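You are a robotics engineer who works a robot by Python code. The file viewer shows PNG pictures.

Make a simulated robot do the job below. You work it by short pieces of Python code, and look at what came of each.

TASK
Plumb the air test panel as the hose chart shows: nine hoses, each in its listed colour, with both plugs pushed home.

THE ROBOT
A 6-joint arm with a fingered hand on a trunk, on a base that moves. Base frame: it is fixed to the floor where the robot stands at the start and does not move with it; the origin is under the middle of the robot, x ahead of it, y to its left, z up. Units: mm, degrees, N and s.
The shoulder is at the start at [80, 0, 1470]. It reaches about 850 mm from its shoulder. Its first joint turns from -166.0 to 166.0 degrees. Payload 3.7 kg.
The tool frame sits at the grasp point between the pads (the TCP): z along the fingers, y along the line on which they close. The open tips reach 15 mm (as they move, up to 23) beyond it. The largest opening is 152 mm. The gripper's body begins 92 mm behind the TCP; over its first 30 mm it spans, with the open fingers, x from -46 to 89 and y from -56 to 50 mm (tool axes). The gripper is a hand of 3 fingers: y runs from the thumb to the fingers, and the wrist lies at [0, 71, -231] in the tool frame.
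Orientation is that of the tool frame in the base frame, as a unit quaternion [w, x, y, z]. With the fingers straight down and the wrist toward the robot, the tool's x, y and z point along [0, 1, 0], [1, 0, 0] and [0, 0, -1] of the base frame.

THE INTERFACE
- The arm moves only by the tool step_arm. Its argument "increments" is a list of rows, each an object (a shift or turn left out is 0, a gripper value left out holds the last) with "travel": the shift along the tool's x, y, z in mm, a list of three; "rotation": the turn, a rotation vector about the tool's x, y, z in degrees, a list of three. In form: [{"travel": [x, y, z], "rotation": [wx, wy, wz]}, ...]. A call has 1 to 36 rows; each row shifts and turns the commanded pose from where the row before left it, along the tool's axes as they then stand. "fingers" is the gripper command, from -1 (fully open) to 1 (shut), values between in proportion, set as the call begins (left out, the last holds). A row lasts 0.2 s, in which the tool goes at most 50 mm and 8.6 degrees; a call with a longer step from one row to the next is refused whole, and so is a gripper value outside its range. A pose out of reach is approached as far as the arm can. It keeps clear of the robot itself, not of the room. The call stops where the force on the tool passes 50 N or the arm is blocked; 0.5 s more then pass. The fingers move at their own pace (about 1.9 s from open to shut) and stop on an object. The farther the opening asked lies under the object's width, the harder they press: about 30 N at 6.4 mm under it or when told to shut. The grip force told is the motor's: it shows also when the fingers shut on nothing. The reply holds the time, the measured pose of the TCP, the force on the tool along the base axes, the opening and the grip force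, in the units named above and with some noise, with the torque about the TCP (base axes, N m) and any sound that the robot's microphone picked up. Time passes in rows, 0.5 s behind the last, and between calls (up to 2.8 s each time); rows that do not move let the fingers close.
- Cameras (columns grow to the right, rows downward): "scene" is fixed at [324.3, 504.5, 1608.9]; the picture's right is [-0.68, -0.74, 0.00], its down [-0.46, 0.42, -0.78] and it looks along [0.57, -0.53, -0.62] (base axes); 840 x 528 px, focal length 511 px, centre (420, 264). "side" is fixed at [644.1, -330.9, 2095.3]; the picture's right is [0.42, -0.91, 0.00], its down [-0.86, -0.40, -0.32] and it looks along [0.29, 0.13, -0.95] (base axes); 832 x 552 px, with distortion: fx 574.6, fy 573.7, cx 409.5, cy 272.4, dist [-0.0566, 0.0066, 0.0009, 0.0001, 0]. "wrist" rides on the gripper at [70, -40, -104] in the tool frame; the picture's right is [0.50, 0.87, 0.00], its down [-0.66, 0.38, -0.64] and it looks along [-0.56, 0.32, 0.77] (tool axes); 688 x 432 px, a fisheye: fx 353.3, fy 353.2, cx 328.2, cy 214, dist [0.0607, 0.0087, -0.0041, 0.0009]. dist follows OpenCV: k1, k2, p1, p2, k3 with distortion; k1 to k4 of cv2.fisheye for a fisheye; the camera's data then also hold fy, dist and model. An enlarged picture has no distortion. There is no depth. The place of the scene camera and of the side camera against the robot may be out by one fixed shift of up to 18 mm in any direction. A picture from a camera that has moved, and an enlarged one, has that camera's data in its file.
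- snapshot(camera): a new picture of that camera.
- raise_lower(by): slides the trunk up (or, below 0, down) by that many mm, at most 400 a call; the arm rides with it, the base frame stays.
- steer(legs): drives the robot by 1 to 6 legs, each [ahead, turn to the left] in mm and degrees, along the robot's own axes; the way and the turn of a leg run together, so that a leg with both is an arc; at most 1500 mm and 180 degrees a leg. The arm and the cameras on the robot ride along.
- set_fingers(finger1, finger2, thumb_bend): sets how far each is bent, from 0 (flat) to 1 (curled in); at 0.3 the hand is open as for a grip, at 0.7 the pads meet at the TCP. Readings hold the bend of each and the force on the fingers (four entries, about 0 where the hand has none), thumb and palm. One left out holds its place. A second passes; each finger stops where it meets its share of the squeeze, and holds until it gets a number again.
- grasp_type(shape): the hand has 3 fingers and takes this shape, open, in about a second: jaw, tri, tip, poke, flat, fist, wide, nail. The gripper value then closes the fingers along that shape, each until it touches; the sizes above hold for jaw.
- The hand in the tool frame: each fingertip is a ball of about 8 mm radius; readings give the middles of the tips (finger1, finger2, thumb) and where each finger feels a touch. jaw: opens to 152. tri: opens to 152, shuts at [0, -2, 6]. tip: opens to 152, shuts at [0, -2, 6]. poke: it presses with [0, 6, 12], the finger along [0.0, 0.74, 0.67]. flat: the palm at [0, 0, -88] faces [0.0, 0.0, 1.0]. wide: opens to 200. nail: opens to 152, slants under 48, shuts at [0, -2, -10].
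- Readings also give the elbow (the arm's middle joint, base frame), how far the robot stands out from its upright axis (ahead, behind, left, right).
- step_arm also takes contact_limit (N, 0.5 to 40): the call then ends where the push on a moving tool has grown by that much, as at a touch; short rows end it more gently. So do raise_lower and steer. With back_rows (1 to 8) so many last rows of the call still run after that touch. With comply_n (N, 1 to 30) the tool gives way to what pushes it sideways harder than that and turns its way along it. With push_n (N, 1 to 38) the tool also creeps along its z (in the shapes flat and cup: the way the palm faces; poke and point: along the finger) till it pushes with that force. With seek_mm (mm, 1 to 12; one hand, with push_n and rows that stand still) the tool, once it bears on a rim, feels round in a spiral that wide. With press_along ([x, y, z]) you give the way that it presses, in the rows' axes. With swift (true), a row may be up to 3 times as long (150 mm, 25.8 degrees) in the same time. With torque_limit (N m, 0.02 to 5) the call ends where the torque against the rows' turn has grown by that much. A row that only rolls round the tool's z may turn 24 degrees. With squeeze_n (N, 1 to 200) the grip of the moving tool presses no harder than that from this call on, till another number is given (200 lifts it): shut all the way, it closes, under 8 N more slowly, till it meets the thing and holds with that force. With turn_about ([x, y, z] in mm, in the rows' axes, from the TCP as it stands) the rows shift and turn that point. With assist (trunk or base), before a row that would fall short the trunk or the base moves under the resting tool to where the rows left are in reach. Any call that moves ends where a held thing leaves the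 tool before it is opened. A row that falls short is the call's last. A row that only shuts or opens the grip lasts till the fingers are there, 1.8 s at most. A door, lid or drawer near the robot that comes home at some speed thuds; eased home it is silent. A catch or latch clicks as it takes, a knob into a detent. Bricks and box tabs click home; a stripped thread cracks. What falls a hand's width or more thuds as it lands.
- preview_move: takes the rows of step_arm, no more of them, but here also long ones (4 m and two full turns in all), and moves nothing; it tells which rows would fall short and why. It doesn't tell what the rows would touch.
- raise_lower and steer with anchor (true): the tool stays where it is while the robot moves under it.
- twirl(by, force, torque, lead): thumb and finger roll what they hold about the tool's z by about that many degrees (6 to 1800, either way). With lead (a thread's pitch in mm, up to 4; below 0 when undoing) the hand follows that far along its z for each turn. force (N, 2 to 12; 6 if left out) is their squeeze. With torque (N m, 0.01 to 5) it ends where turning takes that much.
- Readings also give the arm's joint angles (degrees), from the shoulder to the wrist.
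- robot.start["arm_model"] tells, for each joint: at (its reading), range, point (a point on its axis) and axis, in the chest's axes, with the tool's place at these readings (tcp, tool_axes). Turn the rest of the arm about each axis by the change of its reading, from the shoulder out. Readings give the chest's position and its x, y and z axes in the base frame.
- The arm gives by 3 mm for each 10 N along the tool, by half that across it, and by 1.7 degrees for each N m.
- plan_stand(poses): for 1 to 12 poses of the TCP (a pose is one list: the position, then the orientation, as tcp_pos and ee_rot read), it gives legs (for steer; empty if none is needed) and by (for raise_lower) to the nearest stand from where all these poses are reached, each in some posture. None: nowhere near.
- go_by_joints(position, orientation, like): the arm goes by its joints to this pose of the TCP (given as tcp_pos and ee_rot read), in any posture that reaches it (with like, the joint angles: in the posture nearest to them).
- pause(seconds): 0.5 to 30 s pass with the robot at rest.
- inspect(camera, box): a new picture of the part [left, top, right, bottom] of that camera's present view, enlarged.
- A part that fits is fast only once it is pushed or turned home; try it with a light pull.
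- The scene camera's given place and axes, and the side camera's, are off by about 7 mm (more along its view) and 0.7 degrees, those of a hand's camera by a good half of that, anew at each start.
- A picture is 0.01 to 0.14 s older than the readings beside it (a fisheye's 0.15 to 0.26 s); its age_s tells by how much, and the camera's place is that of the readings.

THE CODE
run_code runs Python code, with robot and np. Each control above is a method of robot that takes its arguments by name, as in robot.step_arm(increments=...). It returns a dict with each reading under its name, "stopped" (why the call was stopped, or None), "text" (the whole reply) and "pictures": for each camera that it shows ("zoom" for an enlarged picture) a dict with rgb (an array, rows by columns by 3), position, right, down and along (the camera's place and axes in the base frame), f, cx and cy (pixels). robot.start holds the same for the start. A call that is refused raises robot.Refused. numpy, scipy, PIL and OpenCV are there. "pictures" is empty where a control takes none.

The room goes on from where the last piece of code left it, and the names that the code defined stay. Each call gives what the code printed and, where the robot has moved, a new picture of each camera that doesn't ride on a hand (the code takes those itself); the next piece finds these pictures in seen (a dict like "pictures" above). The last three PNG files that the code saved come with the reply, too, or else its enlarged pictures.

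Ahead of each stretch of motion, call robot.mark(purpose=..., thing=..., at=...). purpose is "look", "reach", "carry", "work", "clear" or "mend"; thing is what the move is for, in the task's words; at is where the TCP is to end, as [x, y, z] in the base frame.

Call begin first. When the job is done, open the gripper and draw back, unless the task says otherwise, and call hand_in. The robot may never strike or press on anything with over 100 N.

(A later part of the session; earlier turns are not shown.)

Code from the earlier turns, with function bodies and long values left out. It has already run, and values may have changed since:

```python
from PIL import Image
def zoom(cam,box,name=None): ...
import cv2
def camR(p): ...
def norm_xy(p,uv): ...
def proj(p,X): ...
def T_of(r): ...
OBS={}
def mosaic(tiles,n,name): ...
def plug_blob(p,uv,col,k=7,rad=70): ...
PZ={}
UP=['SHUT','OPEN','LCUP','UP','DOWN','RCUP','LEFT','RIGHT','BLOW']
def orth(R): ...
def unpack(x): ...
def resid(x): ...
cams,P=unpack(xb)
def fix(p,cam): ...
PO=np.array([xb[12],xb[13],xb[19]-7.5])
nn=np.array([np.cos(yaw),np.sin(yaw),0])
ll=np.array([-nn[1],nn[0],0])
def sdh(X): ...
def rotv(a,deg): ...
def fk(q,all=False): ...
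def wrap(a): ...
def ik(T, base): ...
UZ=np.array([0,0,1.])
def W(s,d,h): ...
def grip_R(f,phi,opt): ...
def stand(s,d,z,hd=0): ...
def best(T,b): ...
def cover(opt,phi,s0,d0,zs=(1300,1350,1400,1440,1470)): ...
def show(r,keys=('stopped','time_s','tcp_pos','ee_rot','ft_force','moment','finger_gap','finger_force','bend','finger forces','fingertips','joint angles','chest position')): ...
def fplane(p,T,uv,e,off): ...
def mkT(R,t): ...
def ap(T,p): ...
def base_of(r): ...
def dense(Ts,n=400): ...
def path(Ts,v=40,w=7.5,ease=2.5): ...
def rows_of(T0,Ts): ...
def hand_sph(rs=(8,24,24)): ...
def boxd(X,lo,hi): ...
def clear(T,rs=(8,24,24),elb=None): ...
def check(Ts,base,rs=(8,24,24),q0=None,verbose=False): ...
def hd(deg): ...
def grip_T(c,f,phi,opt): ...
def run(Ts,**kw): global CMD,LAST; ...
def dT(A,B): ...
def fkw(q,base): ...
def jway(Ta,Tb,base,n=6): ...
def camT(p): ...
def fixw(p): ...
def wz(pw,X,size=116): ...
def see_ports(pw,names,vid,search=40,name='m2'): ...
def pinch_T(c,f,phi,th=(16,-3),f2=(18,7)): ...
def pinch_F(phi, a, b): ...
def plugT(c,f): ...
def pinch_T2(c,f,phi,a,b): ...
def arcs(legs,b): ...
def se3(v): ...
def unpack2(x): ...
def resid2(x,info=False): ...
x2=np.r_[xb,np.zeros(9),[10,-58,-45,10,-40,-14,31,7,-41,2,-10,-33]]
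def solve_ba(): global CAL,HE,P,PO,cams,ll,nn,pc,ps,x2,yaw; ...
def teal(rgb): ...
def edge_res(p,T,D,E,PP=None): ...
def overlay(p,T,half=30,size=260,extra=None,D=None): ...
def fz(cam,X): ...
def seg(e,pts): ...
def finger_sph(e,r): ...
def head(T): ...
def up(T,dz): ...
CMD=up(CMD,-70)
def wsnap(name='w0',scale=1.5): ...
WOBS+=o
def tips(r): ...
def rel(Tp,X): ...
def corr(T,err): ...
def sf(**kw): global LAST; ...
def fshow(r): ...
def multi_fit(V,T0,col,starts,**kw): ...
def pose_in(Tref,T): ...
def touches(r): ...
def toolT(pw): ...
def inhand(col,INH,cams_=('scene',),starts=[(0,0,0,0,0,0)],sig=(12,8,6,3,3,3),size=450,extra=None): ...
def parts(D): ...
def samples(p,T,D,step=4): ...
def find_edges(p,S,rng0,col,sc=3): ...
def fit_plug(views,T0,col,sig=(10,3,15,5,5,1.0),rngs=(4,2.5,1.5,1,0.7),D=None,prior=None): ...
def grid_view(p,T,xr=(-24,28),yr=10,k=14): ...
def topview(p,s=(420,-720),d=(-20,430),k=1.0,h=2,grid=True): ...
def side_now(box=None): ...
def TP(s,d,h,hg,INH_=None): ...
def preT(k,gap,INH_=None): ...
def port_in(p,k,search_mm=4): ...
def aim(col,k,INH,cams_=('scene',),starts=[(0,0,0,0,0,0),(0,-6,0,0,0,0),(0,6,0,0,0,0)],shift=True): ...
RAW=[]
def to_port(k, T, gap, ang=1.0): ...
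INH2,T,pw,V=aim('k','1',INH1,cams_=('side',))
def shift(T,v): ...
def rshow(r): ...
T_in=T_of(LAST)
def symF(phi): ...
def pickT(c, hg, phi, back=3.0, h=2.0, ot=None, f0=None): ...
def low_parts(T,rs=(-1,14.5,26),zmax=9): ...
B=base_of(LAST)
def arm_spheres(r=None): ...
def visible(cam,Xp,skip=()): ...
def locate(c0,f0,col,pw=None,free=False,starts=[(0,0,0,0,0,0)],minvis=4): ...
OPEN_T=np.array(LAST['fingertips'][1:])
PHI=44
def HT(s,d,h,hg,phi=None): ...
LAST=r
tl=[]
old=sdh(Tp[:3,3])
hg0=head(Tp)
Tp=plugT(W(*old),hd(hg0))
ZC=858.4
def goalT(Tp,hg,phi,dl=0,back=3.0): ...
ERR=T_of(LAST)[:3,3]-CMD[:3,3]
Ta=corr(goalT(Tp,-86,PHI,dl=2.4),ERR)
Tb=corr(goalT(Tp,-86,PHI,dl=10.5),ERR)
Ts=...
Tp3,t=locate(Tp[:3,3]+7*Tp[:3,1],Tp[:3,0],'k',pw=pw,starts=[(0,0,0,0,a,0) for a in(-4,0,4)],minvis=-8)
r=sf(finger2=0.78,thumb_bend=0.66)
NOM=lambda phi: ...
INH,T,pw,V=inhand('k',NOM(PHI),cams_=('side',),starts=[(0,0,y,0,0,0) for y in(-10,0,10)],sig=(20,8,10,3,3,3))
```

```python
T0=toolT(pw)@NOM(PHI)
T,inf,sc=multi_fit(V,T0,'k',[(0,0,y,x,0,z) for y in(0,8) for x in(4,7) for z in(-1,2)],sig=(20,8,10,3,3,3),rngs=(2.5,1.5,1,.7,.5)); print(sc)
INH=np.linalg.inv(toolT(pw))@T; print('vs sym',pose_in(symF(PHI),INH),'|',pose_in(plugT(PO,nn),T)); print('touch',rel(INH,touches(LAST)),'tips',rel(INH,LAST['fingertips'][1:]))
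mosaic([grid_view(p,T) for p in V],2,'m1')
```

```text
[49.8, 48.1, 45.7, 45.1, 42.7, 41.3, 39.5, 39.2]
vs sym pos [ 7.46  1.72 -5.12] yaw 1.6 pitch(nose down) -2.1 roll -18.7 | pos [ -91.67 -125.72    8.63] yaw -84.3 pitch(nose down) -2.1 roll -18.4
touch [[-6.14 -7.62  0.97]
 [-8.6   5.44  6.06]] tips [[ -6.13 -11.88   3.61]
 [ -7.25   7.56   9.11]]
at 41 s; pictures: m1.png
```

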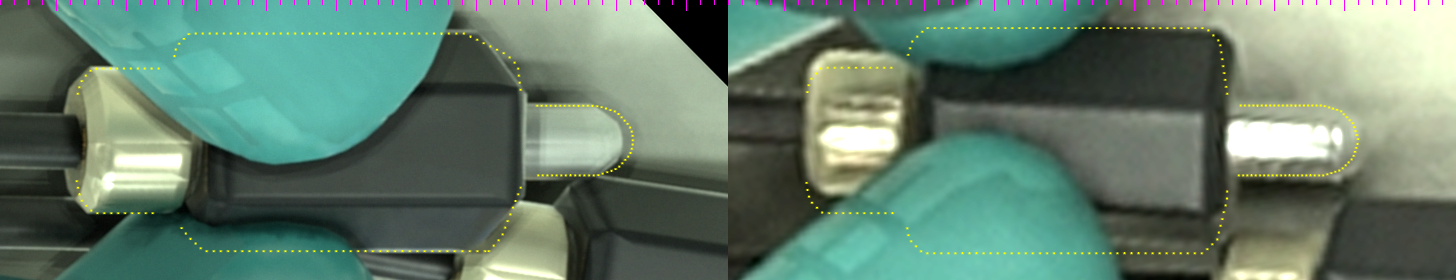

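```python
robot.mark(purpose='carry',thing='black hose, second plug to CLAMP: OPEN',at=[float(a) for a in preT('OPEN',10)[:3,3]])
r=run(path([CMD,shift(CMD,45*UZ-10*nn+4*ll)],v=14,ease=1.5)); rshow(r)
def inhand(col,INH,cams_=None,starts=[(0,0,0,0,0,0),(0,-7,0,0,0,-1),(0,0,0,3,0,0),(0,0,6,0,0,0)],sig=(20,8,8,3,3,3),ref=None):
    pw=wsnap(None); Tt=toolT(pw); T0=Tt@INH
    if cams_ is None: cams_=[c for c in('side','scene') if visible(c,ap(T0,[15,0,0]),skip=('f2','th'))>0]
    V=[fixw(wz(pw,T0[:3,3],130))]+[fz(c,T0[:3,3]) for c in cams_]
    T,inf,sc=multi_fit(V,T0,col,starts,sig=sig,rngs=(2.5,1.5,1,.7,.5)); I=np.linalg.inv(Tt)@T
    print('in hand: moved',pose_in(T0,T),cams_,inf['n'],inf['med'],sc[:3]); print('   vs sym',pose_in(symF(PHI),I),'| touch',rel(I,touches(LAST)).round(1).tolist() if len(touches(LAST))==2 else None)
    mosaic([grid_view(p,T,k=10) for p in V],3,'m1')
    return I,T,pw,V
INH,T,pw,V=inhand('k',INH)
```

```text
stop:  | F(n,l,z) [ 0.31 -0.65 -0.3 ] | grip 21.4 20.7 | tips [[-10.9, 6.2, 4.6], [-0.5, -12.1, 2.9]] | ['touch: [-, [-9.9, 1.4, 8.5], [-4.4, -9.9, 8.0]]']
in hand: moved pos [-0.61 -1.31 -2.08] yaw -3.7 pitch(nose down) -3.5 roll 3.9 ['side', 'scene'] [59, 63, 20] [0.15, 0.19, 0.24] [66.7, 62.1, 57.9]
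   vs sym pos [ 6.96 -0.2  -6.69] yaw -0.8 pitch(nose down) -6.7 roll -14.7 | touch [[-4.1, -6.9, 2.6], [-5.3, 5.2, 5.7]]
at 43 s; pictures: scene, side, m1.png
```

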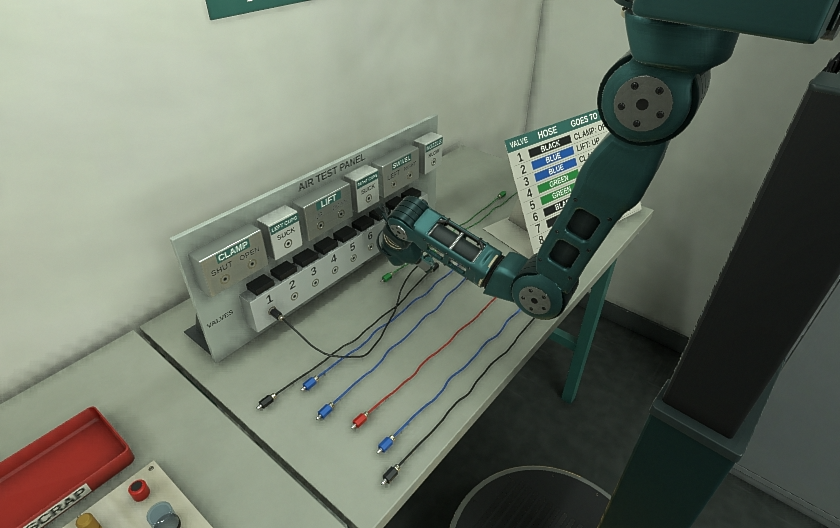

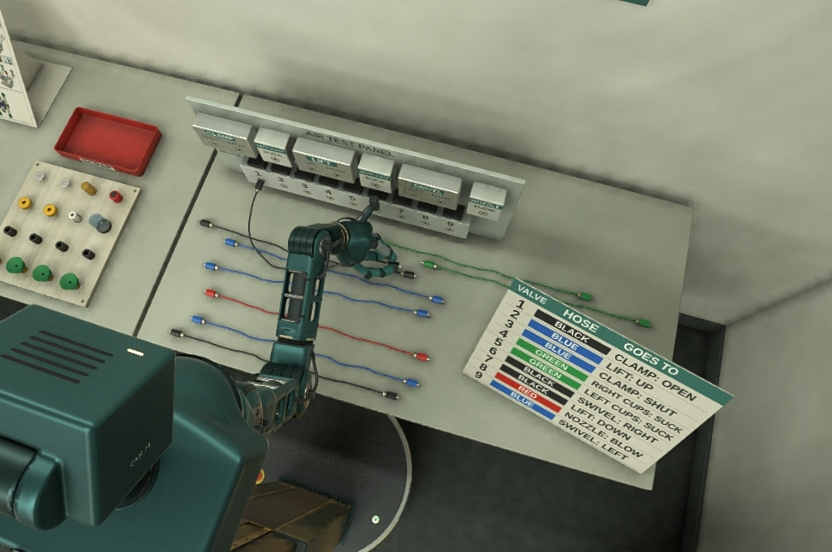

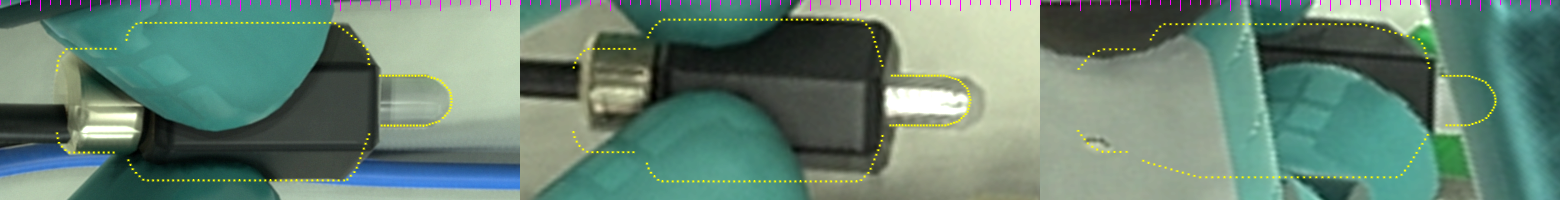

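```python
def noroll(I,roll=0):
    f=I[:3,0]; l0=symF(45)[:3,1]; u=np.cross(f,l0); u/=np.linalg.norm(u); return mkT(np.array([f,np.cross(u,f),u]).T,I[:3,3])@se3(np.array([-roll,0,0,0,0,0.]))
def TP(s,d,h,hg,I=None,roll=0): return plugT(W(s,d,h),hd(hg))@np.linalg.inv(noroll(INH if I is None else I,roll))
def preT(k,gap,I=None,roll=0): return plugT(P[k]-(21+gap)*nn,nn)@np.linalg.inv(noroll(INH if I is None else I,roll))
def settle():
    global LAST
    LAST=robot.pause(seconds=.5); return LAST
way=[CMD,TP(-70,112,120,-62),TP(70,105,190,-25),TP(205,62,201,-3),preT('OPEN',8)]
Ts=path(way,v=36,w=7); check(Ts,B,(-1,12,12)); print(clear(preT('OPEN',-10),(-1,12,12)))
r=run(Ts); r=settle(); rshow(r); print(dT(CMD,T_of(r)))
def aim(col,k,INH,cams_=None,starts=[(0,0,0,0,0,0),(0,-7,0,0,0,0),(0,0,0,2.5,0,0),(0,0,5,0,0,0),(20,0,0,0,0,-1)],shift=True):
    pw=wsnap(None); Tt=toolT(pw); T0=Tt@INH; mid=(T0[:3,3]+P[k])/2
    if cams_ is None: cams_=[c for c in('side','scene') if visible(c,ap(T0,[18,0,0]),skip=('f2','th'))>-3]
    raw=wz(pw,mid,150); V=[fixw(raw)]+[fz(c,mid) for c in cams_]; RAW[:]=[raw]
    for p in V:
        try:
            c,c0,sc=port_in(p,k,3); e=(c-c0)/sc; print(' port off',e,end=';')
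            if shift and np.linalg.norm(e)<2.2: p['cx']+=c[0]-c0[0]; p['cy']+=c[1]-c0[1]
        except Exception as ex: print(' port not found',end=';')
    T,inf,sc=multi_fit(V,T0,col,starts,sig=(20,8,6,3,3,3),rngs=(2.5,1.5,1,.7,.5))
    Tk=plugT(P[k],nn); tip=rel(Tk,ap(T,[21,0,0])); I=np.linalg.inv(Tt)@T
    print(cams_,'\n vs sym',pose_in(symF(PHI),I),'sd',inf['sd'][1:],inf['n'],inf['med'],sc[:3]); print(' to port:',pose_in(Tk,T),'TIP',tip)
    ims=[]
    for p in V:
        im=grid_view(p,T,xr=(-22,40),yr=11,k=10); ims.append(im)
    mosaic(ims,2,'m1')
    return I,T,pw,V
INH1,T,pw,V=aim('k','OPEN',INH)
```

```text
rows 17 joint margin (np.float64(6.7), 11, array([ -26.,   17.,  125.,   19., -108.,   98.])) max jump 7.3 {'manif': (46.3, 'th', 0), 'solen': (36.5, 'cam', 0), 'upper': (18.2, 'cam', 0), 'plate': (57.2, 'cam', 0), 'table': (51.4, 'f2', 0)}
{'manif': (80.2, 'f2'), 'solen': (62.6, 'f2'), 'upper': (6.5, 'f1'), 'plate': (41.3, 'f1'), 'table': (199.9, 'f2'), 'chart': (511.2, 'wrist')}
stop:  | F(n,l,z) [-0.07  0.21 -0.2 ] | grip 21.3 20.8 | tips [[-10.9, 6.2, 4.6], [-0.5, -12.1, 2.9]] | ['mean force: [0.44, -0.16, -0.3]', 'touch: [-, [-10.5, 0.6, 7.5], [-4.2, -9.1, 9.0]]']
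(array([ 2.19, -0.68,  0.59]), array([ 0.41,  0.33, -0.1 ]))
 port off [-0.7   1.11]; port off [-0.16 -0.03]; port off [0.03 0.02];['side', 'scene'] 
 vs sym pos [ 8.72 -0.16 -6.57] yaw -1.8 pitch(nose down) -6.2 roll 12.0 sd [0.61 0.46 0.13 0.12 0.18] [58, 59, 18] [0.25, 0.16, 0.19] [60.6, 57.5, 57.3]
 to port: pos [-26.12  -0.02   1.36] yaw -1.0 pitch(nose down) 0.6 roll 12.1 TIP [-5.12 -0.38  1.16]
at 47 s; pictures: scene, side, m1.png
```

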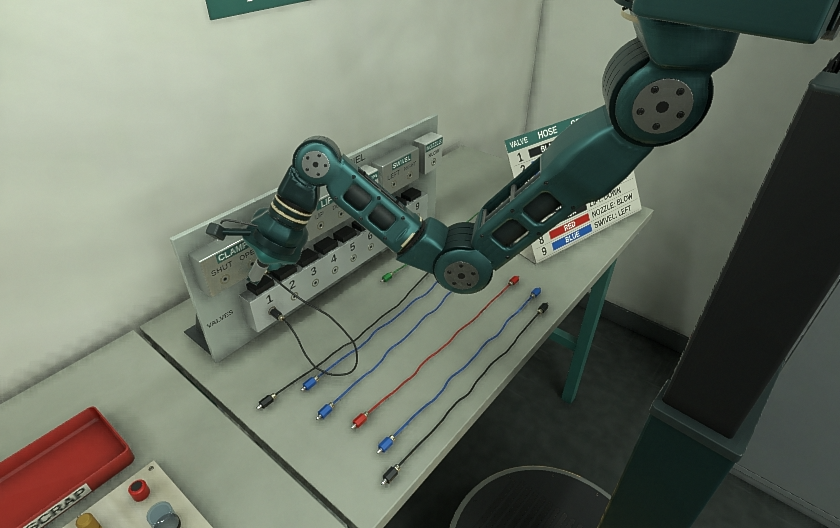

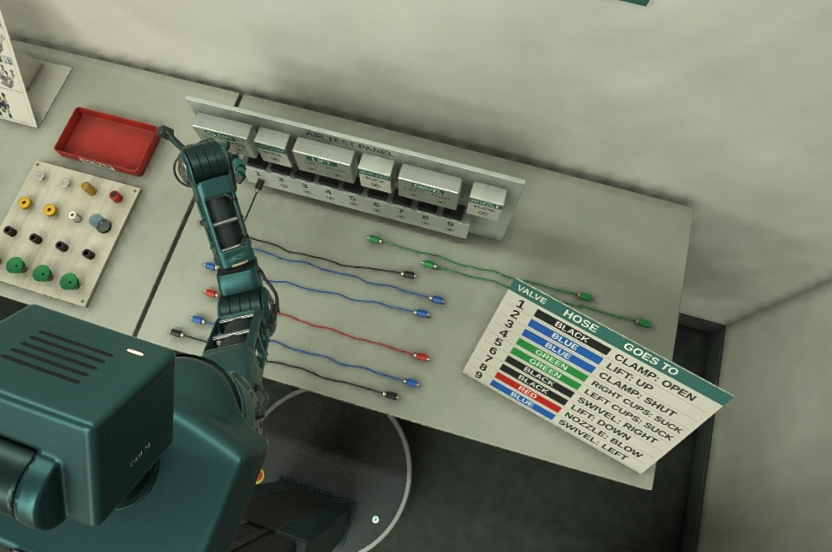

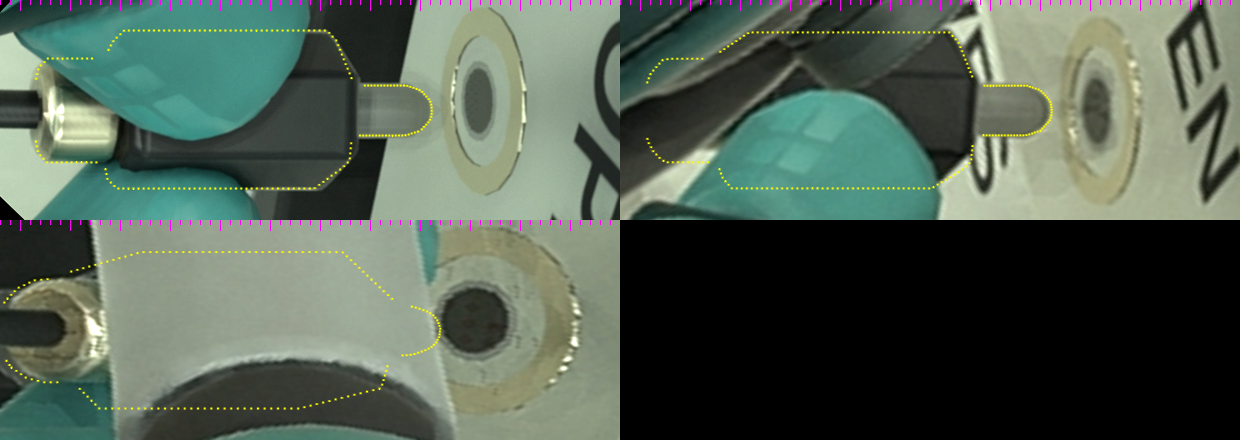

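```python
def heard(r): return [l for l in r['text'].split('\n') if l.startswith('heard')]
def insert(k,T,thing,depth=18,lim=15):
    global T_in
    robot.mark(purpose='work',thing='push %s home in %s'%(thing,k if k in UP else 'valve '+k),at=[float(a) for a in (T_of(LAST)[:3,3]+P[k]+9*nn-ap(T,[21,0,0]))])
    Tb=T_of(LAST); gap=-(ap(T,[21,0,0])-P[k])@nn
    Tg=to_port(k,T,1); Ts=path([CMD,to_port(k,T,2)],v=3.5,w=2.5,ease=0) if gap>2.5 else [to_port(k,T,gap)]
    Ts+=[shift(Tg,nn*a) for a in np.arange(0.5,depth+.1,2.)]
    r=run(Ts,contact_limit=lim); rshow(r); T_in=T_of(r); print('tip depth by TCP',round((T_in[:3,3]-Tb[:3,3])@nn-gap,1),'lag',round((CMD[:3,3]-T_in[:3,3])@nn,1))
    return bool(heard(r))
def pull():
    F0=np.array(LAST['ft_force'])@nn; back=-F0*0.72+2.8; C=CMD.copy()
    r=run([shift(C,-nn*back*a) for a in(.3,.65,1,1,1)]); m=(T_of(r)[:3,3]-T_in[:3,3])@nn; f=np.array(r['mean force'])@nn if 'mean force' in r else np.array(r['ft_force'])@nn
    print('pull %.1f N, moved %.1f'%(f,m),heard(r)); return f>2 and m>-2
ok=insert('OPEN',T,'black plug')
if ok: ok=pull()
print(ok)
```

```text
stop:  | F(n,l,z) [-10.03   0.51  -1.1 ] | grip 20.2 20.0 | tips [[-10.9, 6.2, 4.6], [-0.5, -12.1, 2.9]] | ['touch: [-, [-10.3, 1.1, 8.0], [-4.5, -9.8, 9.1]]']
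tip depth by TCP 5.9 lag 7.4
False
at 50 s; pictures: scene, side
```

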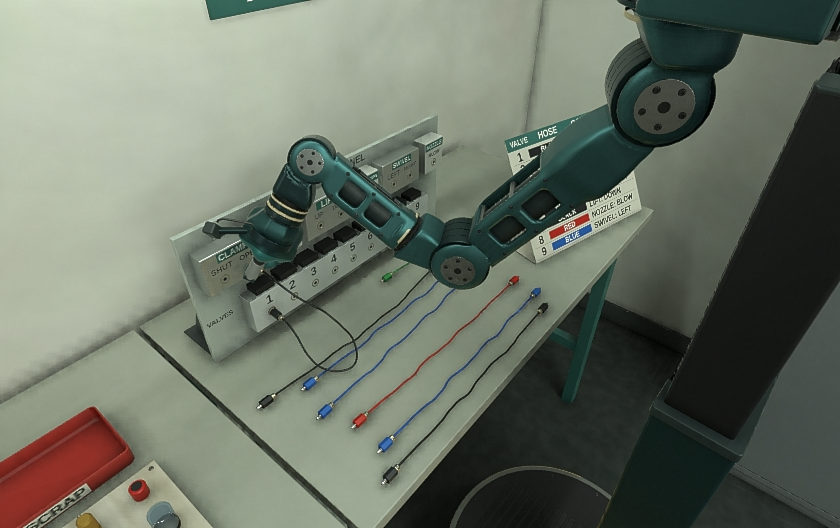

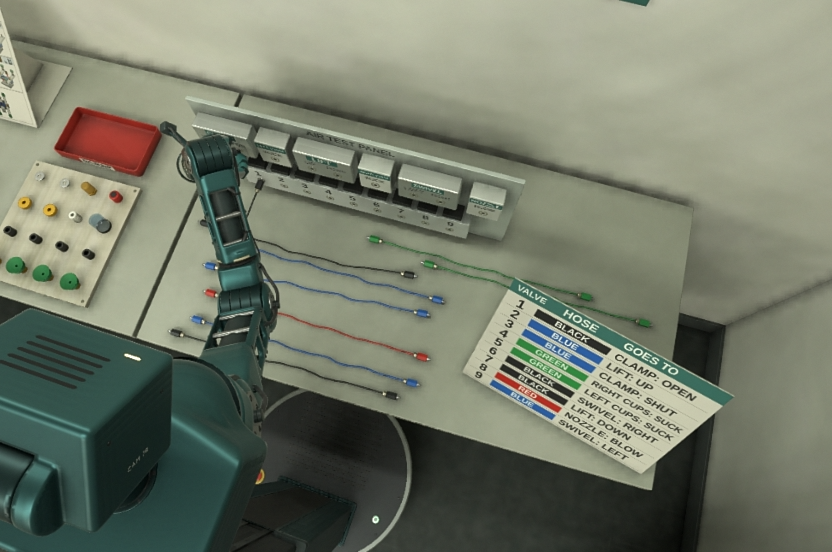

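```python
INH2,T,pw,V=aim('k','OPEN',INH1,cams_=('side',),shift=False)
```

```text
port off [-5.91  2.81]; port off [0.54 3.97];('side',) 
 vs sym pos [ 7.52 -0.67 -7.04] yaw -2.3 pitch(nose down) -7.7 roll 45.5 sd [0.8  0.72 0.17 0.18 0.19] [44, 51] [0.31, 0.22] [34.4, 33.9, 33.0]
 to port: pos [-16.58  -0.81   0.24] yaw -0.4 pitch(nose down) -1.2 roll 45.3 TIP [ 4.42 -0.97  0.67]
at 50 s; pictures: m1.png
```

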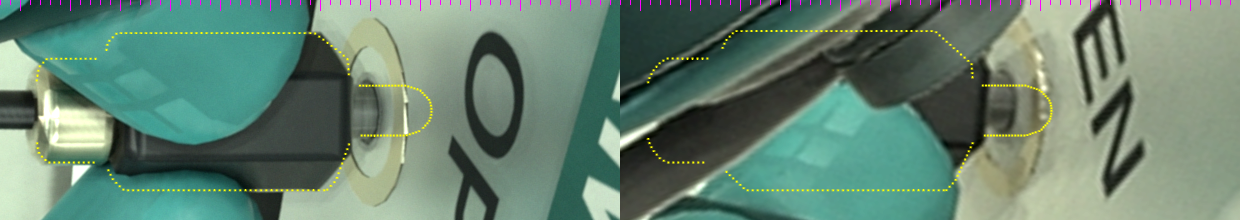

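```python
def more(dist=8,lim=9):
    global T_in
    Tb=T_of(LAST); C=CMD.copy(); r=run([shift(C,nn*a) for a in np.arange(2,dist+.1,2.)],contact_limit=lim); rshow(r); T_in=T_of(r); print('went',round((T_in[:3,3]-Tb[:3,3])@nn,1)); return bool(heard(r))
ok=more(8)
if ok: ok=pull()
print(ok)
```

```text
stop:  | F(n,l,z) [-15.13  -0.59   0.3 ] | grip 20.5 19.4 | tips [[-10.7, 6.2, 4.2], [0.5, -10.4, 3.1]] | ['touch: [-, [-11.2, 2.1, 7.3], [-4.9, -8.7, 8.4]]', 'heard: snap']
went 4.3
pull 4.0 N, moved -0.8 []
True
at 52 s; pictures: scene, side
```

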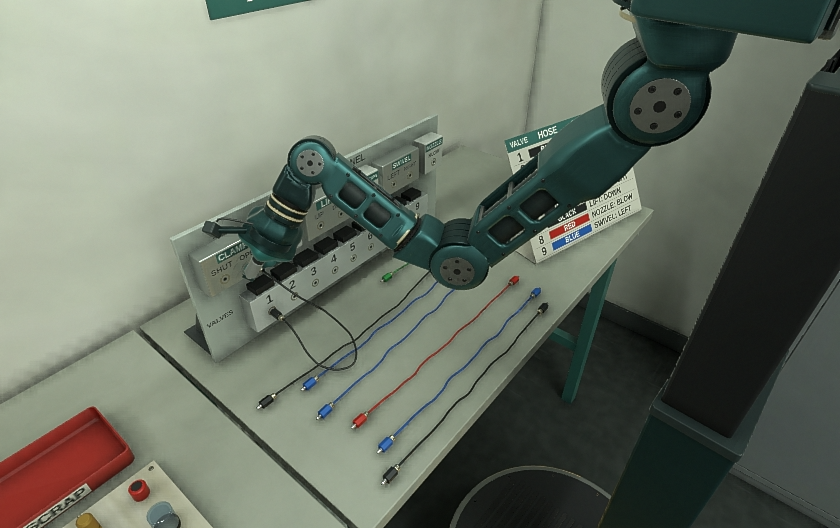

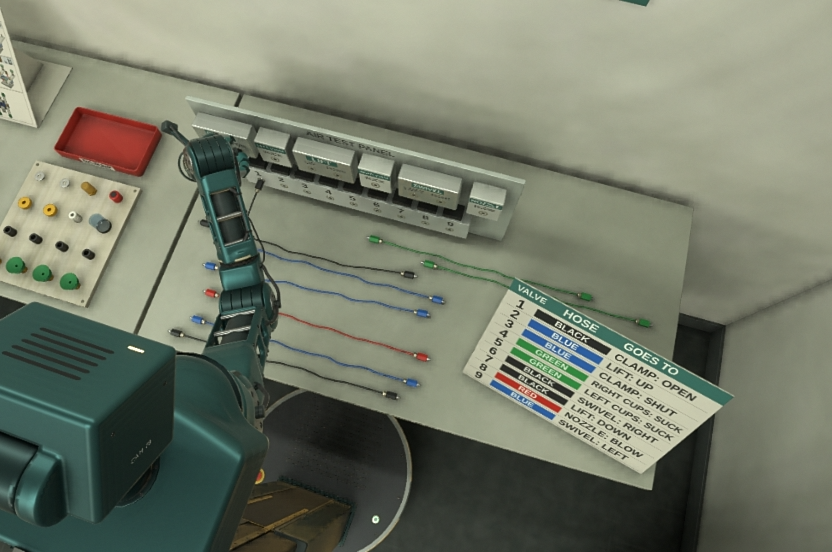

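```python
robot.mark(purpose='clear',thing='black plug in CLAMP: OPEN',at=[float(a) for a in T_in[:3,3]-40*nn+25*UZ])
r=sf(finger2=0.67,thumb_bend=0.58); rshow(r); OPEN_T=np.array(r['fingertips'][1:])
def goalT(Tp,hg,phi,dl=0,thumb_at=-2.5):
    R=plugT(np.zeros(3),hd(hg))[:3,:3]@symF(phi)[:3,:3].T
    f=hd(head(Tp)); l=np.cross(UZ,f); t=OPEN_T@R.T
    pos=Tp[:3,3]-l*((t@l).mean()+0.5-dl)-f*(t[1]@f-thumb_at); pos[2]=ZC-t[:,2].min()
    return mkT(R,pos)
def evalT(T,b):
    r=ik(T,b)
    if not r: return None
    c=clear(T,(-1,14.5,26),r[0][2]); v=min((v,k) for k,v in c.items() if k!='table'); return int(r[0][1]),v[0],v[1]
B=base_of(LAST)
G={}
for k in('g1L','g2L'):
    G[k],_=locate(P[k],ll,'g')
for k in G:
  for phi in(20,30,38,46):
    for sk in(-12,-25):
        T=goalT(G[k],head(G[k])+sk,phi)
        print(k,phi,sk,[evalT(T,B[:3]+(z,)) for z in(1300,1350,1400)])
```

```text
stop:  | F(n,l,z) [-1.09 -1.97  0.8 ] | grip 2.0 0.0 | tips [[-10.9, 6.1, 5.5], [-0.1, -26.0, 0.8]] | ['mean force: [0.88, 0.02, -0.07]', 'touch: [-, [-9.3, -0.6, 8.2], -]']
plug at [-57.81  43.29   7.07] heading 89.5 roll,pitch [-7.93  0.14] ['side', 'scene'] [104, 84] [0.07, 0.24]
plug at [-194.74   67.15    6.91] heading 89.6 roll,pitch [-8.06  0.33] ['side'] [105] [0.05]
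g1L 20 -12 [(-18, (-59.3, 'wrist'), 'upper'), (-5, (-59.3, 'wrist'), 'upper'), None]
g1L 20 -25 [(-19, (-51.8, 'wrist'), 'upper'), (-8, (-51.8, 'wrist'), 'upper'), (9, (-51.8, 'wrist'), 'upper')]
g1L 30 -12 [(-16, (-56.1, 'wrist'), 'upper'), (-3, (-56.1, 'wrist'), 'upper'), None]
g1L 30 -25 [(-17, (-34.4, 'wrist'), 'upper'), (-7, (-34.4, 'wrist'), 'upper'), (9, (-34.4, 'wrist'), 'upper')]
g1L 38 -12 [(-13, (-49.5, 'wrist'), 'upper'), (1, (-49.5, 'wrist'), 'upper'), None]
g1L 38 -25 [(-15, (-21.3, 'wrist'), 'upper'), (-4, (-21.3, 'wrist'), 'upper'), (13, (-21.3, 'wrist'), 'upper')]
g1L 46 -12 [(-10, (-43.3, 'wrist'), 'upper'), None, None]
g1L 46 -25 [(-13, (-9.0, 'wrist'), 'upper'), (-2, (-9.0, 'wrist'), 'upper'), None]
g2L 20 -12 [(-12, (-41.0, 'wrist'), 'upper'), (2, (-41.0, 'wrist'), 'upper'), None]
g2L 20 -25 [(-15, (-28.0, 'wrist'), 'upper'), (-2, (-28.0, 'wrist'), 'upper'), None]
g2L 30 -12 [(-8, (-32.3, 'wrist'), 'upper'), None, None]
g2L 30 -25 [(-13, (-10.7, 'wrist'), 'upper'), (3, (-10.7, 'wrist'), 'upper'), None]
g2L 38 -12 [None, None, None]
g2L 38 -25 [(-9, (3.9, 'wrist'), 'upper'), None, None]
g2L 46 -12 [None, None, None]
g2L 46 -25 [(-4, (13.6, 'fore'), 'chart'), None, None]
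at 53 s; pictures: scene, side, 259_zoom.png, 260_zoom.png, 261_zoom.png
```

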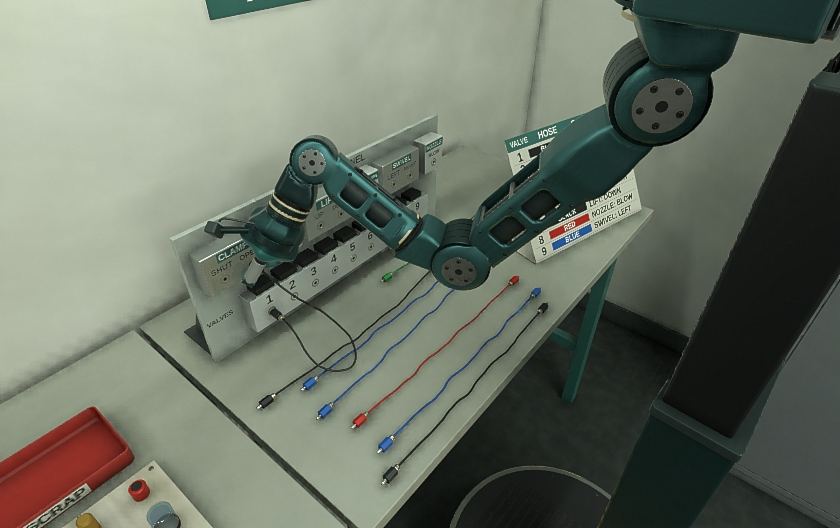

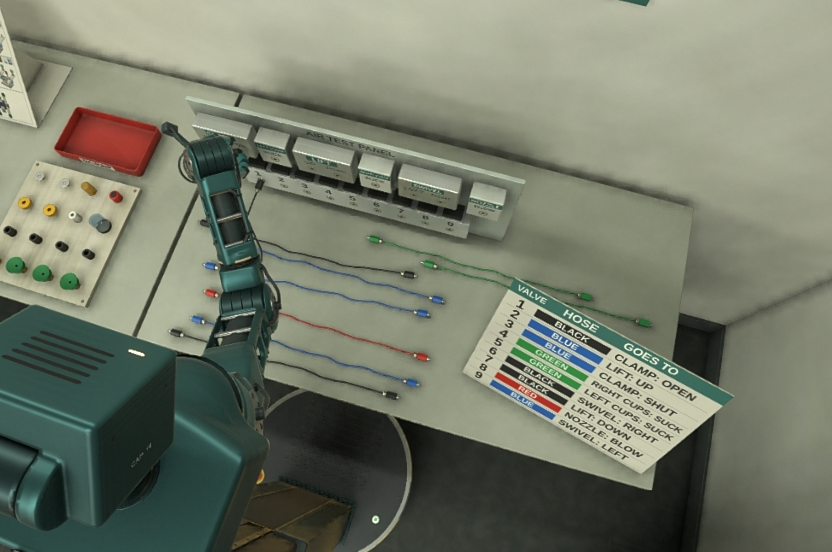

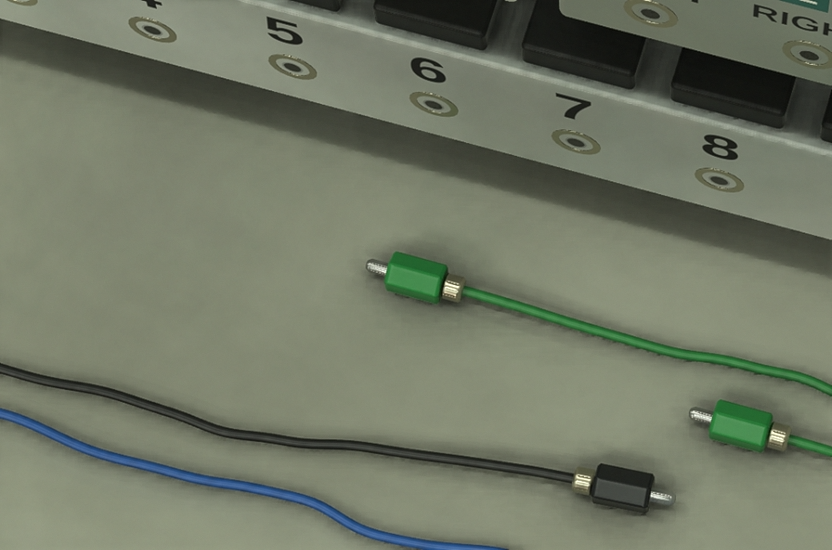

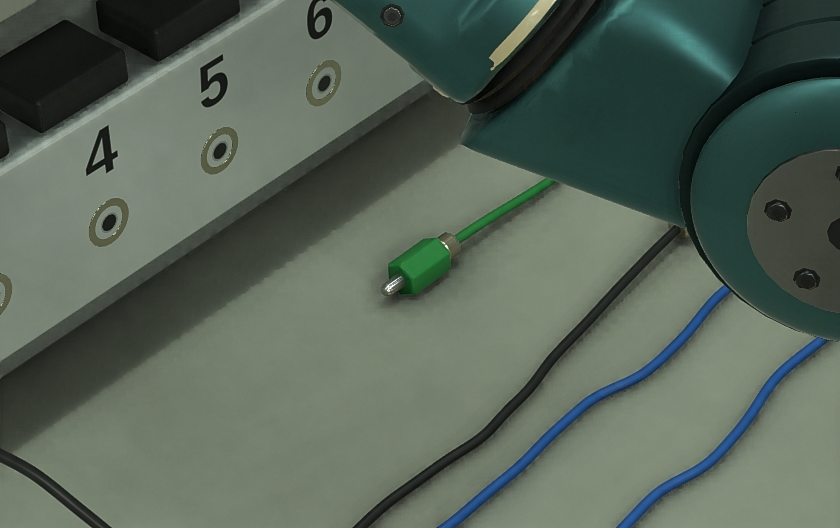

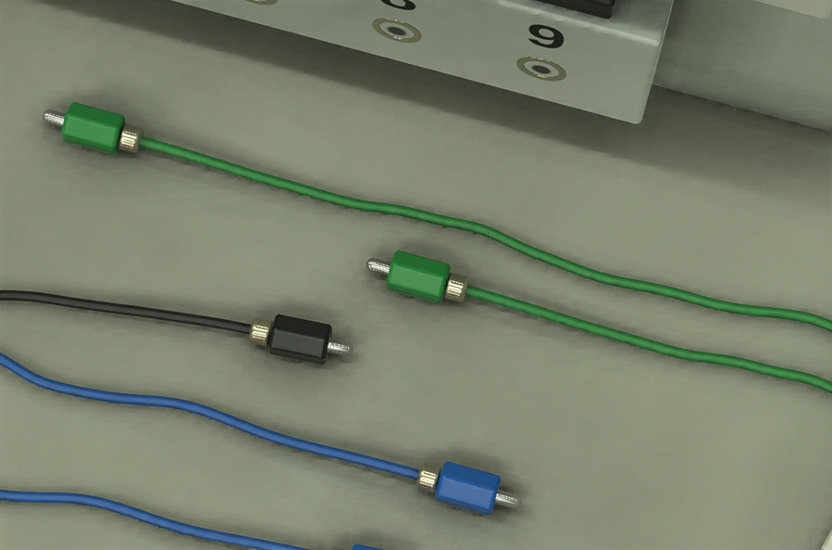

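```python
def blank(): Image.fromarray(np.zeros((8,8,3),np.uint8)).save('none.png')
for k in G:
  for phi in(38,44,50):
    for sk in(-32,-40,-50):
        T=goalT(G[k],head(G[k])+sk,phi)
        print(k,phi,sk,[evalT(T,B[:3]+(z,)) for z in(1330,1370,1400)])
print('mirror')
MX=np.diag([-1,1,1.]); MY=np.diag([1,-1,1.])
def symFm(phi): F=symF(phi); return mkT(MX@F[:3,:3]@MY,MX@F[:3,3])
def evalM(T,b):
    r=ik(T,b)
    if not r: return None
    c=clear(T,(14.5,-1,26),r[0][2]); v=min((v,k) for k,v in c.items() if k!='table'); return int(r[0][1]),v[0],v[1],c['table']
for k in G:
  for phi in(38,44):
    for sk in(0,-10,-18):
        T=plugT(up(G[k],4)[:3,3],hd(90+sk))@np.linalg.inv(symFm(phi))
        print(k,phi,sk,[evalM(T,B[:3]+(z,)) for z in(1350,1400)])
blank()
```

```text
g1L 38 -32 [(-10, (-5.7, 'wrist'), 'upper'), (-1, (-5.7, 'wrist'), 'upper'), (7, (-5.7, 'wrist'), 'upper')]
g1L 38 -40 [(-9, (12.1, 'wrist'), 'upper'), (-1, (12.1, 'wrist'), 'upper'), (5, (12.1, 'wrist'), 'upper')]
g1L 38 -50 [(-7, (23.4, 'f1'), 'manif'), (0, (23.4, 'f1'), 'manif'), (6, (23.4, 'f1'), 'manif')]
g1L 44 -32 [(-8, (5.9, 'wrist'), 'upper'), (0, (5.9, 'wrist'), 'upper'), (9, (5.9, 'wrist'), 'upper')]
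g1L 44 -40 [(-7, (25.0, 'f2'), 'manif'), (0, (25.0, 'f2'), 'manif'), (7, (25.0, 'f2'), 'manif')]
g1L 44 -50 [(-4, (28.2, 'f1'), 'manif'), (2, (28.2, 'f1'), 'manif'), (8, (28.2, 'f1'), 'manif')]
g1L 50 -32 [(-6, (16.8, 'wrist'), 'upper'), (3, (16.8, 'wrist'), 'upper'), (13, (16.8, 'wrist'), 'upper')]
g1L 50 -40 [(-5, (27.9, 'f2'), 'manif'), (2, (27.9, 'f2'), 'manif'), (9, (27.9, 'f2'), 'manif')]
g1L 50 -50 [(-2, (33.1, 'f1'), 'manif'), (4, (33.1, 'f1'), 'manif'), (10, (33.1, 'f1'), 'manif')]
g2L 38 -32 [(-4, (19.8, 'wrist'), 'upper'), None, None]
g2L 38 -40 [(-7, (22.2, 'fore'), 'chart'), (4, (20.9, 'fore'), 'chart'), None]
g2L 38 -50 [(-8, (10.2, 'wrist'), 'chart'), (0, (10.2, 'wrist'), 'chart'), (10, (10.2, 'wrist'), 'chart')]
g2L 44 -32 [(-1, (8.9, 'fore'), 'chart'), None, None]
g2L 44 -40 [(-5, (5.2, 'fore'), 'chart'), (8, (3.2, 'fore'), 'chart'), None]
g2L 44 -50 [(-6, (-5.6, 'wrist'), 'chart'), (2, (-5.6, 'wrist'), 'chart'), (12, (-5.6, 'wrist'), 'chart')]
g2L 50 -32 [None, None, None]
g2L 50 -40 [(-2, (-10.9, 'fore'), 'chart'), None, None]
g2L 50 -50 [(-4, (-16.6, 'wrist'), 'chart'), (4, (-16.6, 'wrist'), 'chart'), (14, (-16.6, 'wrist'), 'chart')]
mirror
g1L 38 0 [(14, (-11.7, 'th'), 'manif', (2.3, 'f1')), (9, (-11.7, 'th'), 'manif', (2.3, 'f1'))]
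g1L 38 -10 [(25, (-5.7, 'th'), 'manif', (2.3, 'f1')), (22, (-5.7, 'th'), 'manif', (2.3, 'f1'))]
g1L 38 -18 [(35, (3.0, 'th'), 'manif', (2.3, 'f1')), (32, (3.0, 'th'), 'manif', (2.3, 'f1'))]
g1L 44 0 [(12, (-10.7, 'th'), 'manif', (2.2, 'th')), (6, (-10.7, 'th'), 'manif', (2.2, 'th'))]
g1L 44 -10 [(23, (-3.1, 'th'), 'manif', (2.2, 'th')), (18, (-3.1, 'th'), 'manif', (2.2, 'th'))]
g1L 44 -18 [(32, (5.0, 'th'), 'manif', (2.2, 'th')), (28, (5.0, 'th'), 'manif', (2.2, 'th'))]
g2L 38 0 [(-3, (7.6, 'th'), 'manif', (2.1, 'f1')), (-5, (7.6, 'th'), 'manif', (2.1, 'f1'))]
g2L 38 -10 [(7, (15.2, 'th'), 'manif', (2.1, 'f1')), (1, (15.2, 'th'), 'manif', (2.1, 'f1'))]
g2L 38 -18 [(15, (22.7, 'th'), 'manif', (2.1, 'f1')), (11, (22.7, 'th'), 'manif', (2.1, 'f1'))]
g2L 44 0 [(-5, (-1.0, 'wrist'), 'chart', (2.0, 'th')), (0, (-1.0, 'wrist'), 'chart', (2.0, 'th'))]
g2L 44 -10 [(4, (-2.7, 'wrist'), 'chart', (2.0, 'th')), (-2, (-2.7, 'wrist'), 'chart', (2.0, 'th'))]
g2L 44 -18 [(13, (5.5, 'wrist'), 'chart', (2.0, 'th')), (7, (5.5, 'wrist'), 'chart', (2.0, 'th'))]
at 53 s; pictures: none.png
```

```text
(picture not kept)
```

```python
res=[]
for phi in(39,41,43):
    for sk in(-36,-40,-44,-48):
        T=goalT(G['g2L'],head(G['g2L'])+sk,phi,thumb_at=3)
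        o=[]
        for z in(1370,1385,1400,1415):
            b=B[:3]+(z,); e=evalT(T,b); r=ik(up(T,25),b); r0=ik(T,b)
            o.append(None if e is None else (e[0],int(r[0][1]),int(r0[0][0][2]),e[1][0]))
        print(phi,sk,o,rel(plugT(G['g2L'][:3,3],ll),ap(T,OPEN_T)).round(1).tolist())
blank()
```

```text
39 -36 [(7, -2, 24, 23.9), None, None, None] [[-10.0, -16.3, 3.8], [3.1, 15.3, 3.2]]
39 -40 [(3, -4, 33, 23.0), (10, 0, 22, 21.8), None, None] [[-12.2, -15.7, 3.8], [3.1, 14.8, 3.2]]
39 -44 [(1, -5, 40, 19.3), (6, -1, 32, 19.3), (15, 3, 17, 19.3), None] [[-14.3, -15.2, 3.8], [3.1, 14.3, 3.2]]
39 -48 [(0, -5, 45, 13.3), (4, -2, 39, 13.3), (10, 1, 31, 13.3), None] [[-16.3, -14.5, 3.8], [3.1, 13.6, 3.2]]
41 -36 [(9, -1, 20, 17.5), None, None, None] [[-10.1, -16.2, 4.0], [3.1, 15.3, 3.2]]
41 -40 [(4, -3, 32, 17.2), (13, 0, 16, 15.4), None, None] [[-12.2, -15.7, 4.0], [3.1, 14.8, 3.2]]
41 -44 [(2, -4, 39, 14.1), (7, 0, 31, 14.1), None, None] [[-14.3, -15.2, 4.0], [3.1, 14.2, 3.2]]
41 -48 [(1, -4, 44, 7.7), (5, -1, 38, 7.7), (11, 2, 29, 7.7), None] [[-16.3, -14.5, 4.0], [3.1, 13.6, 3.2]]
43 -36 [None, None, None, None] [[-10.1, -16.2, 4.3], [3.1, 15.3, 3.2]]
43 -40 [(5, -2, 30, 11.4), None, None, None] [[-12.3, -15.7, 4.3], [3.1, 14.8, 3.2]]
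43 -44 [(3, -3, 38, 9.4), (8, 0, 29, 9.4), None, None] [[-14.4, -15.1, 4.3], [3.1, 14.2, 3.2]]
43 -48 [(1, -4, 44, 2.5), (6, 0, 37, 2.5), (12, 3, 28, 2.5), None] [[-16.4, -14.5, 4.3], [3.1, 13.6, 3.2]]
at 53 s; pictures: none.png
```

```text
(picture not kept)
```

```python
def goalT(Tp,hg,phi,dl=0,mid_at=-1.5,ot=None):
    R=plugT(np.zeros(3),hd(hg))[:3,:3]@symF(phi)[:3,:3].T
    f=hd(head(Tp)); l=np.cross(UZ,f); t=(OPEN_T if ot is None else ot)@R.T
    pos=Tp[:3,3]-l*((t@l).mean()+0.3-dl)-f*((t@f).mean()-mid_at); pos[2]=ZC-t[:,2].min()
    return mkT(R,pos)
PHI=40; OT=np.array([[-14.5,8.3,6.5],[0.3,-29.5,1.5]])
Tg=goalT(G['g2L'],head(G['g2L'])-38,PHI,ot=OT); print(rel(plugT(G['g2L'][:3,3],ll),ap(Tg,OT)))
way=[CMD,shift(CMD,-35*nn+22*UZ),HT(130,85,215,0,46),HT(-10,95,130,15,46),HT(-120,80,50,38,42),up(Tg,24)]
Ts=path(way); check(Ts,B,(-1,16.5,29.5),verbose=True); print(low_parts(Tg,(-1,16.5,29.5)))
blank()
```

```text
[[-10.9  -18.45   3.27]
 [  7.89  17.88   3.19]]
0 [ -31.   32.   99.   24. -100.   86.]
1 [ -33.   31.  104.   23. -104.   89.]
2 [ -32.   25.  114.   23. -107.   89.]
3 [ -28.   19.  122.   23. -107.   86.]
4 [ -23.   14.  127.   25. -106.   81.]
5 [ -16.   10.  129.   30. -107.   75.]
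6 [  -8.    7.  128.   35. -107.   66.]
7 [   1.    5.  124.   40. -109.   55.]
8 [   9.    5.  119.   44. -112.   43.]
9 [  16.    7.  111.   45. -115.   30.]
10 [  21.   11.  101.   43. -118.   17.]
11 [  25.   17.   87.   38. -121.    3.]
12 [  28.   24.   73.   32. -121.  -12.]
13 [  30.   34.   54.   24. -118.  -26.]
14 [  32.   43.   37.   19. -113.  -34.]
15 [  32.   47.   29.   18. -109.  -38.]
rows 16 joint margin (np.float64(-6.4), 12, array([  28.,   24.,   73.,   32., -121.,  -12.])) max jump 18.7 {'manif': (38.3, 'f2', 15), 'solen': (57.3, 'f1', 15), 'upper': (16.6, 'f1', 0), 'plate': (51.5, 'f1', 0), 'table': (24.9, 'th', 15), 'chart': (19.8, 'wrist', 15)}
[('f2', [-206.0, 49.0], np.float64(2.7)), ('f2', [-216.0, 48.0], np.float64(4.4)), ('f2', [-226.0, 47.0], np.float64(6.2)), ('f2', [-226.0, 47.0], np.float64(6.2)), ('th', [-186.0, 85.0], np.float64(0.9)), ('th', [-188.0, 96.0], np.float64(3.4)), ('th', [-189.0, 107.0], np.float64(5.8)), ('th', [-189.0, 107.0], np.float64(5.8))]
at 53 s; pictures: none.png
```

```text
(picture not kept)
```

```python
A=HT(150,80,212,-3,52)
way=[CMD,shift(CMD,-35*nn+20*UZ)]+jway(A,up(Tg,24),B,6)
Ts=path(way); check(Ts,B,(-1,16.5,29.5))
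for T in Ts[2:]: 
    Tq=T@symF(45); print(sdh(Tq[:3,3]).round(0),round(head(Tq)),clear(T,(-1,16.5,29.5))['table'][0],end=' | ')
blank()
```

```text
rows 18 joint margin (np.float64(6.2), 16, array([  31.,   46.,   31.,   18., -109.,  -35.])) max jump 11.8 {'manif': (-29.9, 'f1', 13), 'solen': (-18.3, 'f2', 11), 'upper': (-21.4, 'f1', 9), 'plate': (-13.7, 'f2', 11), 'table': (19.9, 'th', 14), 'chart': (19.8, 'wrist', 17)}
[210.  68. 223.] 0 212.0 | [172.  76. 217.] -2 205.4 | [136.  74. 205.] -2 191.7 | [115.  44. 189.] 1 172.2 | [ 94.  15. 172.] 4 152.4 | [ 67.  -7. 153.] 8 132.0 | [ 36. -25. 134.] 11 111.9 | [  4. -37. 114.] 16 92.0 | [-29. -45.  94.] 20 73.4 | [-64. -42.  75.] 25 55.4 | [-99. -34.  57.] 31 39.0 | [-132.  -20.   42.] 37 26.1 | [-161.    6.   34.] 43 19.9 | [-184.   35.   34.] 48 21.9 | [-194.   54.   35.] 51 24.0 | [-197.   60.   36.] 52 24.9 |
at 53 s; pictures: none.png
```

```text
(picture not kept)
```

```python
way=[CMD,shift(CMD,-35*nn+20*UZ),HT(130,80,205,-4,52),HT(10,78,112,8,58),HT(-105,70,44,30,54),HT(-168,66,35,45,44),up(Tg,24)]
Ts=path(way); check(Ts,B,(-1,16.5,29.5))
print([ik(T,B)[0][0][4].round(0) for T in Ts]); print([clear(T,(-1,16.5,29.5))['table'][0] for T in Ts])
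blank()
```

```text
rows 17 joint margin (np.float64(-0.5), 13, array([  32.,   28.,   61.,   32., -115.,  -22.])) max jump 13.6 {'manif': (38.3, 'f2', 16), 'solen': (57.3, 'f1', 16), 'upper': (16.7, 'f1', 0), 'plate': (51.7, 'f1', 0), 'table': (23.6, 'th', 14), 'chart': (17.1, 'wrist', 14)}
[np.float64(-100.0), np.float64(-104.0), np.float64(-105.0), np.float64(-101.0), np.float64(-96.0), np.float64(-91.0), np.float64(-87.0), np.float64(-86.0), np.float64(-89.0), np.float64(-95.0), np.float64(-102.0), np.float64(-108.0), np.float64(-113.0), np.float64(-115.0), np.float64(-115.0), np.float64(-111.0), np.float64(-109.0)]
[199.9, 212.2, 210.9, 203.1, 193.3, 175.0, 148.9, 121.1, 96.1, 72.9, 51.1, 34.8, 27.4, 24.1, 23.6, 24.4, 24.9]
at 53 s; pictures: none.png
```

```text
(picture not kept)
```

```python
def metrics(Ts,b,rs):
    m=99;c=999;tb=999
    for T in Ts:
        r=ik(T,b)
        if not r: return -99,-99,-99
        m=min(m,r[0][1]); cl=clear(T,rs,r[0][2]); tb=min(tb,cl.pop('table')[0]); c=min(c,min(v[0] for v in cl.values()))
    return round(m,1),c,tb
bestw=[]
for d1 in(45,60):
  for h1,p1 in((22,58),(32,58),(32,64)):
    for d2,h2,p2 in((52,46,46),(52,50,50),(60,48,46)):
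        way=[CMD,shift(CMD,-35*nn+20*UZ),HT(130,80,205,-4,52),HT(10,72,112,8,58),HT(-105,d1,44,h1,p1),HT(-168,d2,35,h2,p2),up(Tg,24)]
        Ts=path(way); bestw.append((metrics(Ts[5:],B,(-1,16.5,29.5)),(d1,h1,p1,d2,h2,p2),way))
for a in sorted(bestw,key=lambda a:-min(a[0][0]*3,a[0][1]))[:5]: print(a[:2])
blank()
```

```text
((np.float64(5.5), 16.7, 22.8), (45, 32, 58, 52, 50, 50))
((np.float64(5.4), 15.8, 22.8), (45, 22, 58, 52, 50, 50))
((np.float64(4.8), 15.3, 22.8), (60, 22, 58, 52, 50, 50))
((np.float64(6.2), 13.7, 22.6), (45, 32, 64, 52, 50, 50))
((np.float64(4.4), 16.0, 22.8), (60, 32, 58, 52, 50, 50))
at 53 s; pictures: none.png
```

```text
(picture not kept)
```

```python
way=sorted(bestw,key=lambda a:-min(a[0][0]*3,a[0][1]))[0][2]
Ts=path(way,v=36,ease=3.5); check(Ts,B,(-1,16.5,29.5))
robot.mark(purpose='reach',thing='green hose, first plug',at=[float(a) for a in Tg[:3,3]])
r=sf(finger2=0.655,thumb_bend=0.555)
r=run(Ts); r=settle(); show(r,('stopped','ft_force','fingertips','joint angles','chest position')); print(dT(CMD,T_of(r)))
OPEN_T=np.array(r['fingertips'][1:]); pw=wsnap(None); Tp=plugT(G['g2L'][:3,3],hd(head(G['g2L'])))
print(rel(Tp,tips(r))[1:],clear(T_of(r),(-1,16.5,29.5),np.array(r['elbow'])))
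mosaic([overlay(fixw(wz(pw,Tp[:3,3],200)),Tp,half=50,size=420),cv2.resize(zoom('side',[420,220,580,326])['rgb'],(636,420))],2,'m1')
```

```text
rows 20 joint margin (np.float64(5.5), 15, array([  32.,   35.,   45.,   34., -109.,  -33.])) max jump 16.9 {'manif': (29.0, 'f2', 13), 'solen': (55.2, 'f1', 13), 'upper': (13.8, 'f1', 0), 'plate': (49.3, 'f1', 0), 'table': (22.8, 'th', 16), 'chart': (16.5, 'wrist', 16)}
stopped=None | ft_force=[-0.2, -0.1, -0.5] | fingertips=[[-18.2, -10.7, -47.7], [-15.9, 9.2, 7.1], [-0.3, -28.7, 1.1]] | joint angles=[32.2, 47.5, 0.0, 26.6, 17.3, -107.8, -38.1] | chest position=[496.0, -111.4, 1399.8]
(array([-2.05, -0.39, -2.26]), array([0.08, 0.18, 0.04]))
[[-11.91 -17.48  24.01]
 [  6.75  19.48  25.25]] {'manif': (40.7, 'f2'), 'solen': (59.9, 'palm'), 'upper': (38.3, 'wrist'), 'plate': (76.2, 'wrist'), 'table': (22.8, 'th'), 'chart': (19.3, 'wrist')}
at 59 s; pictures: scene, side, m1.png
```

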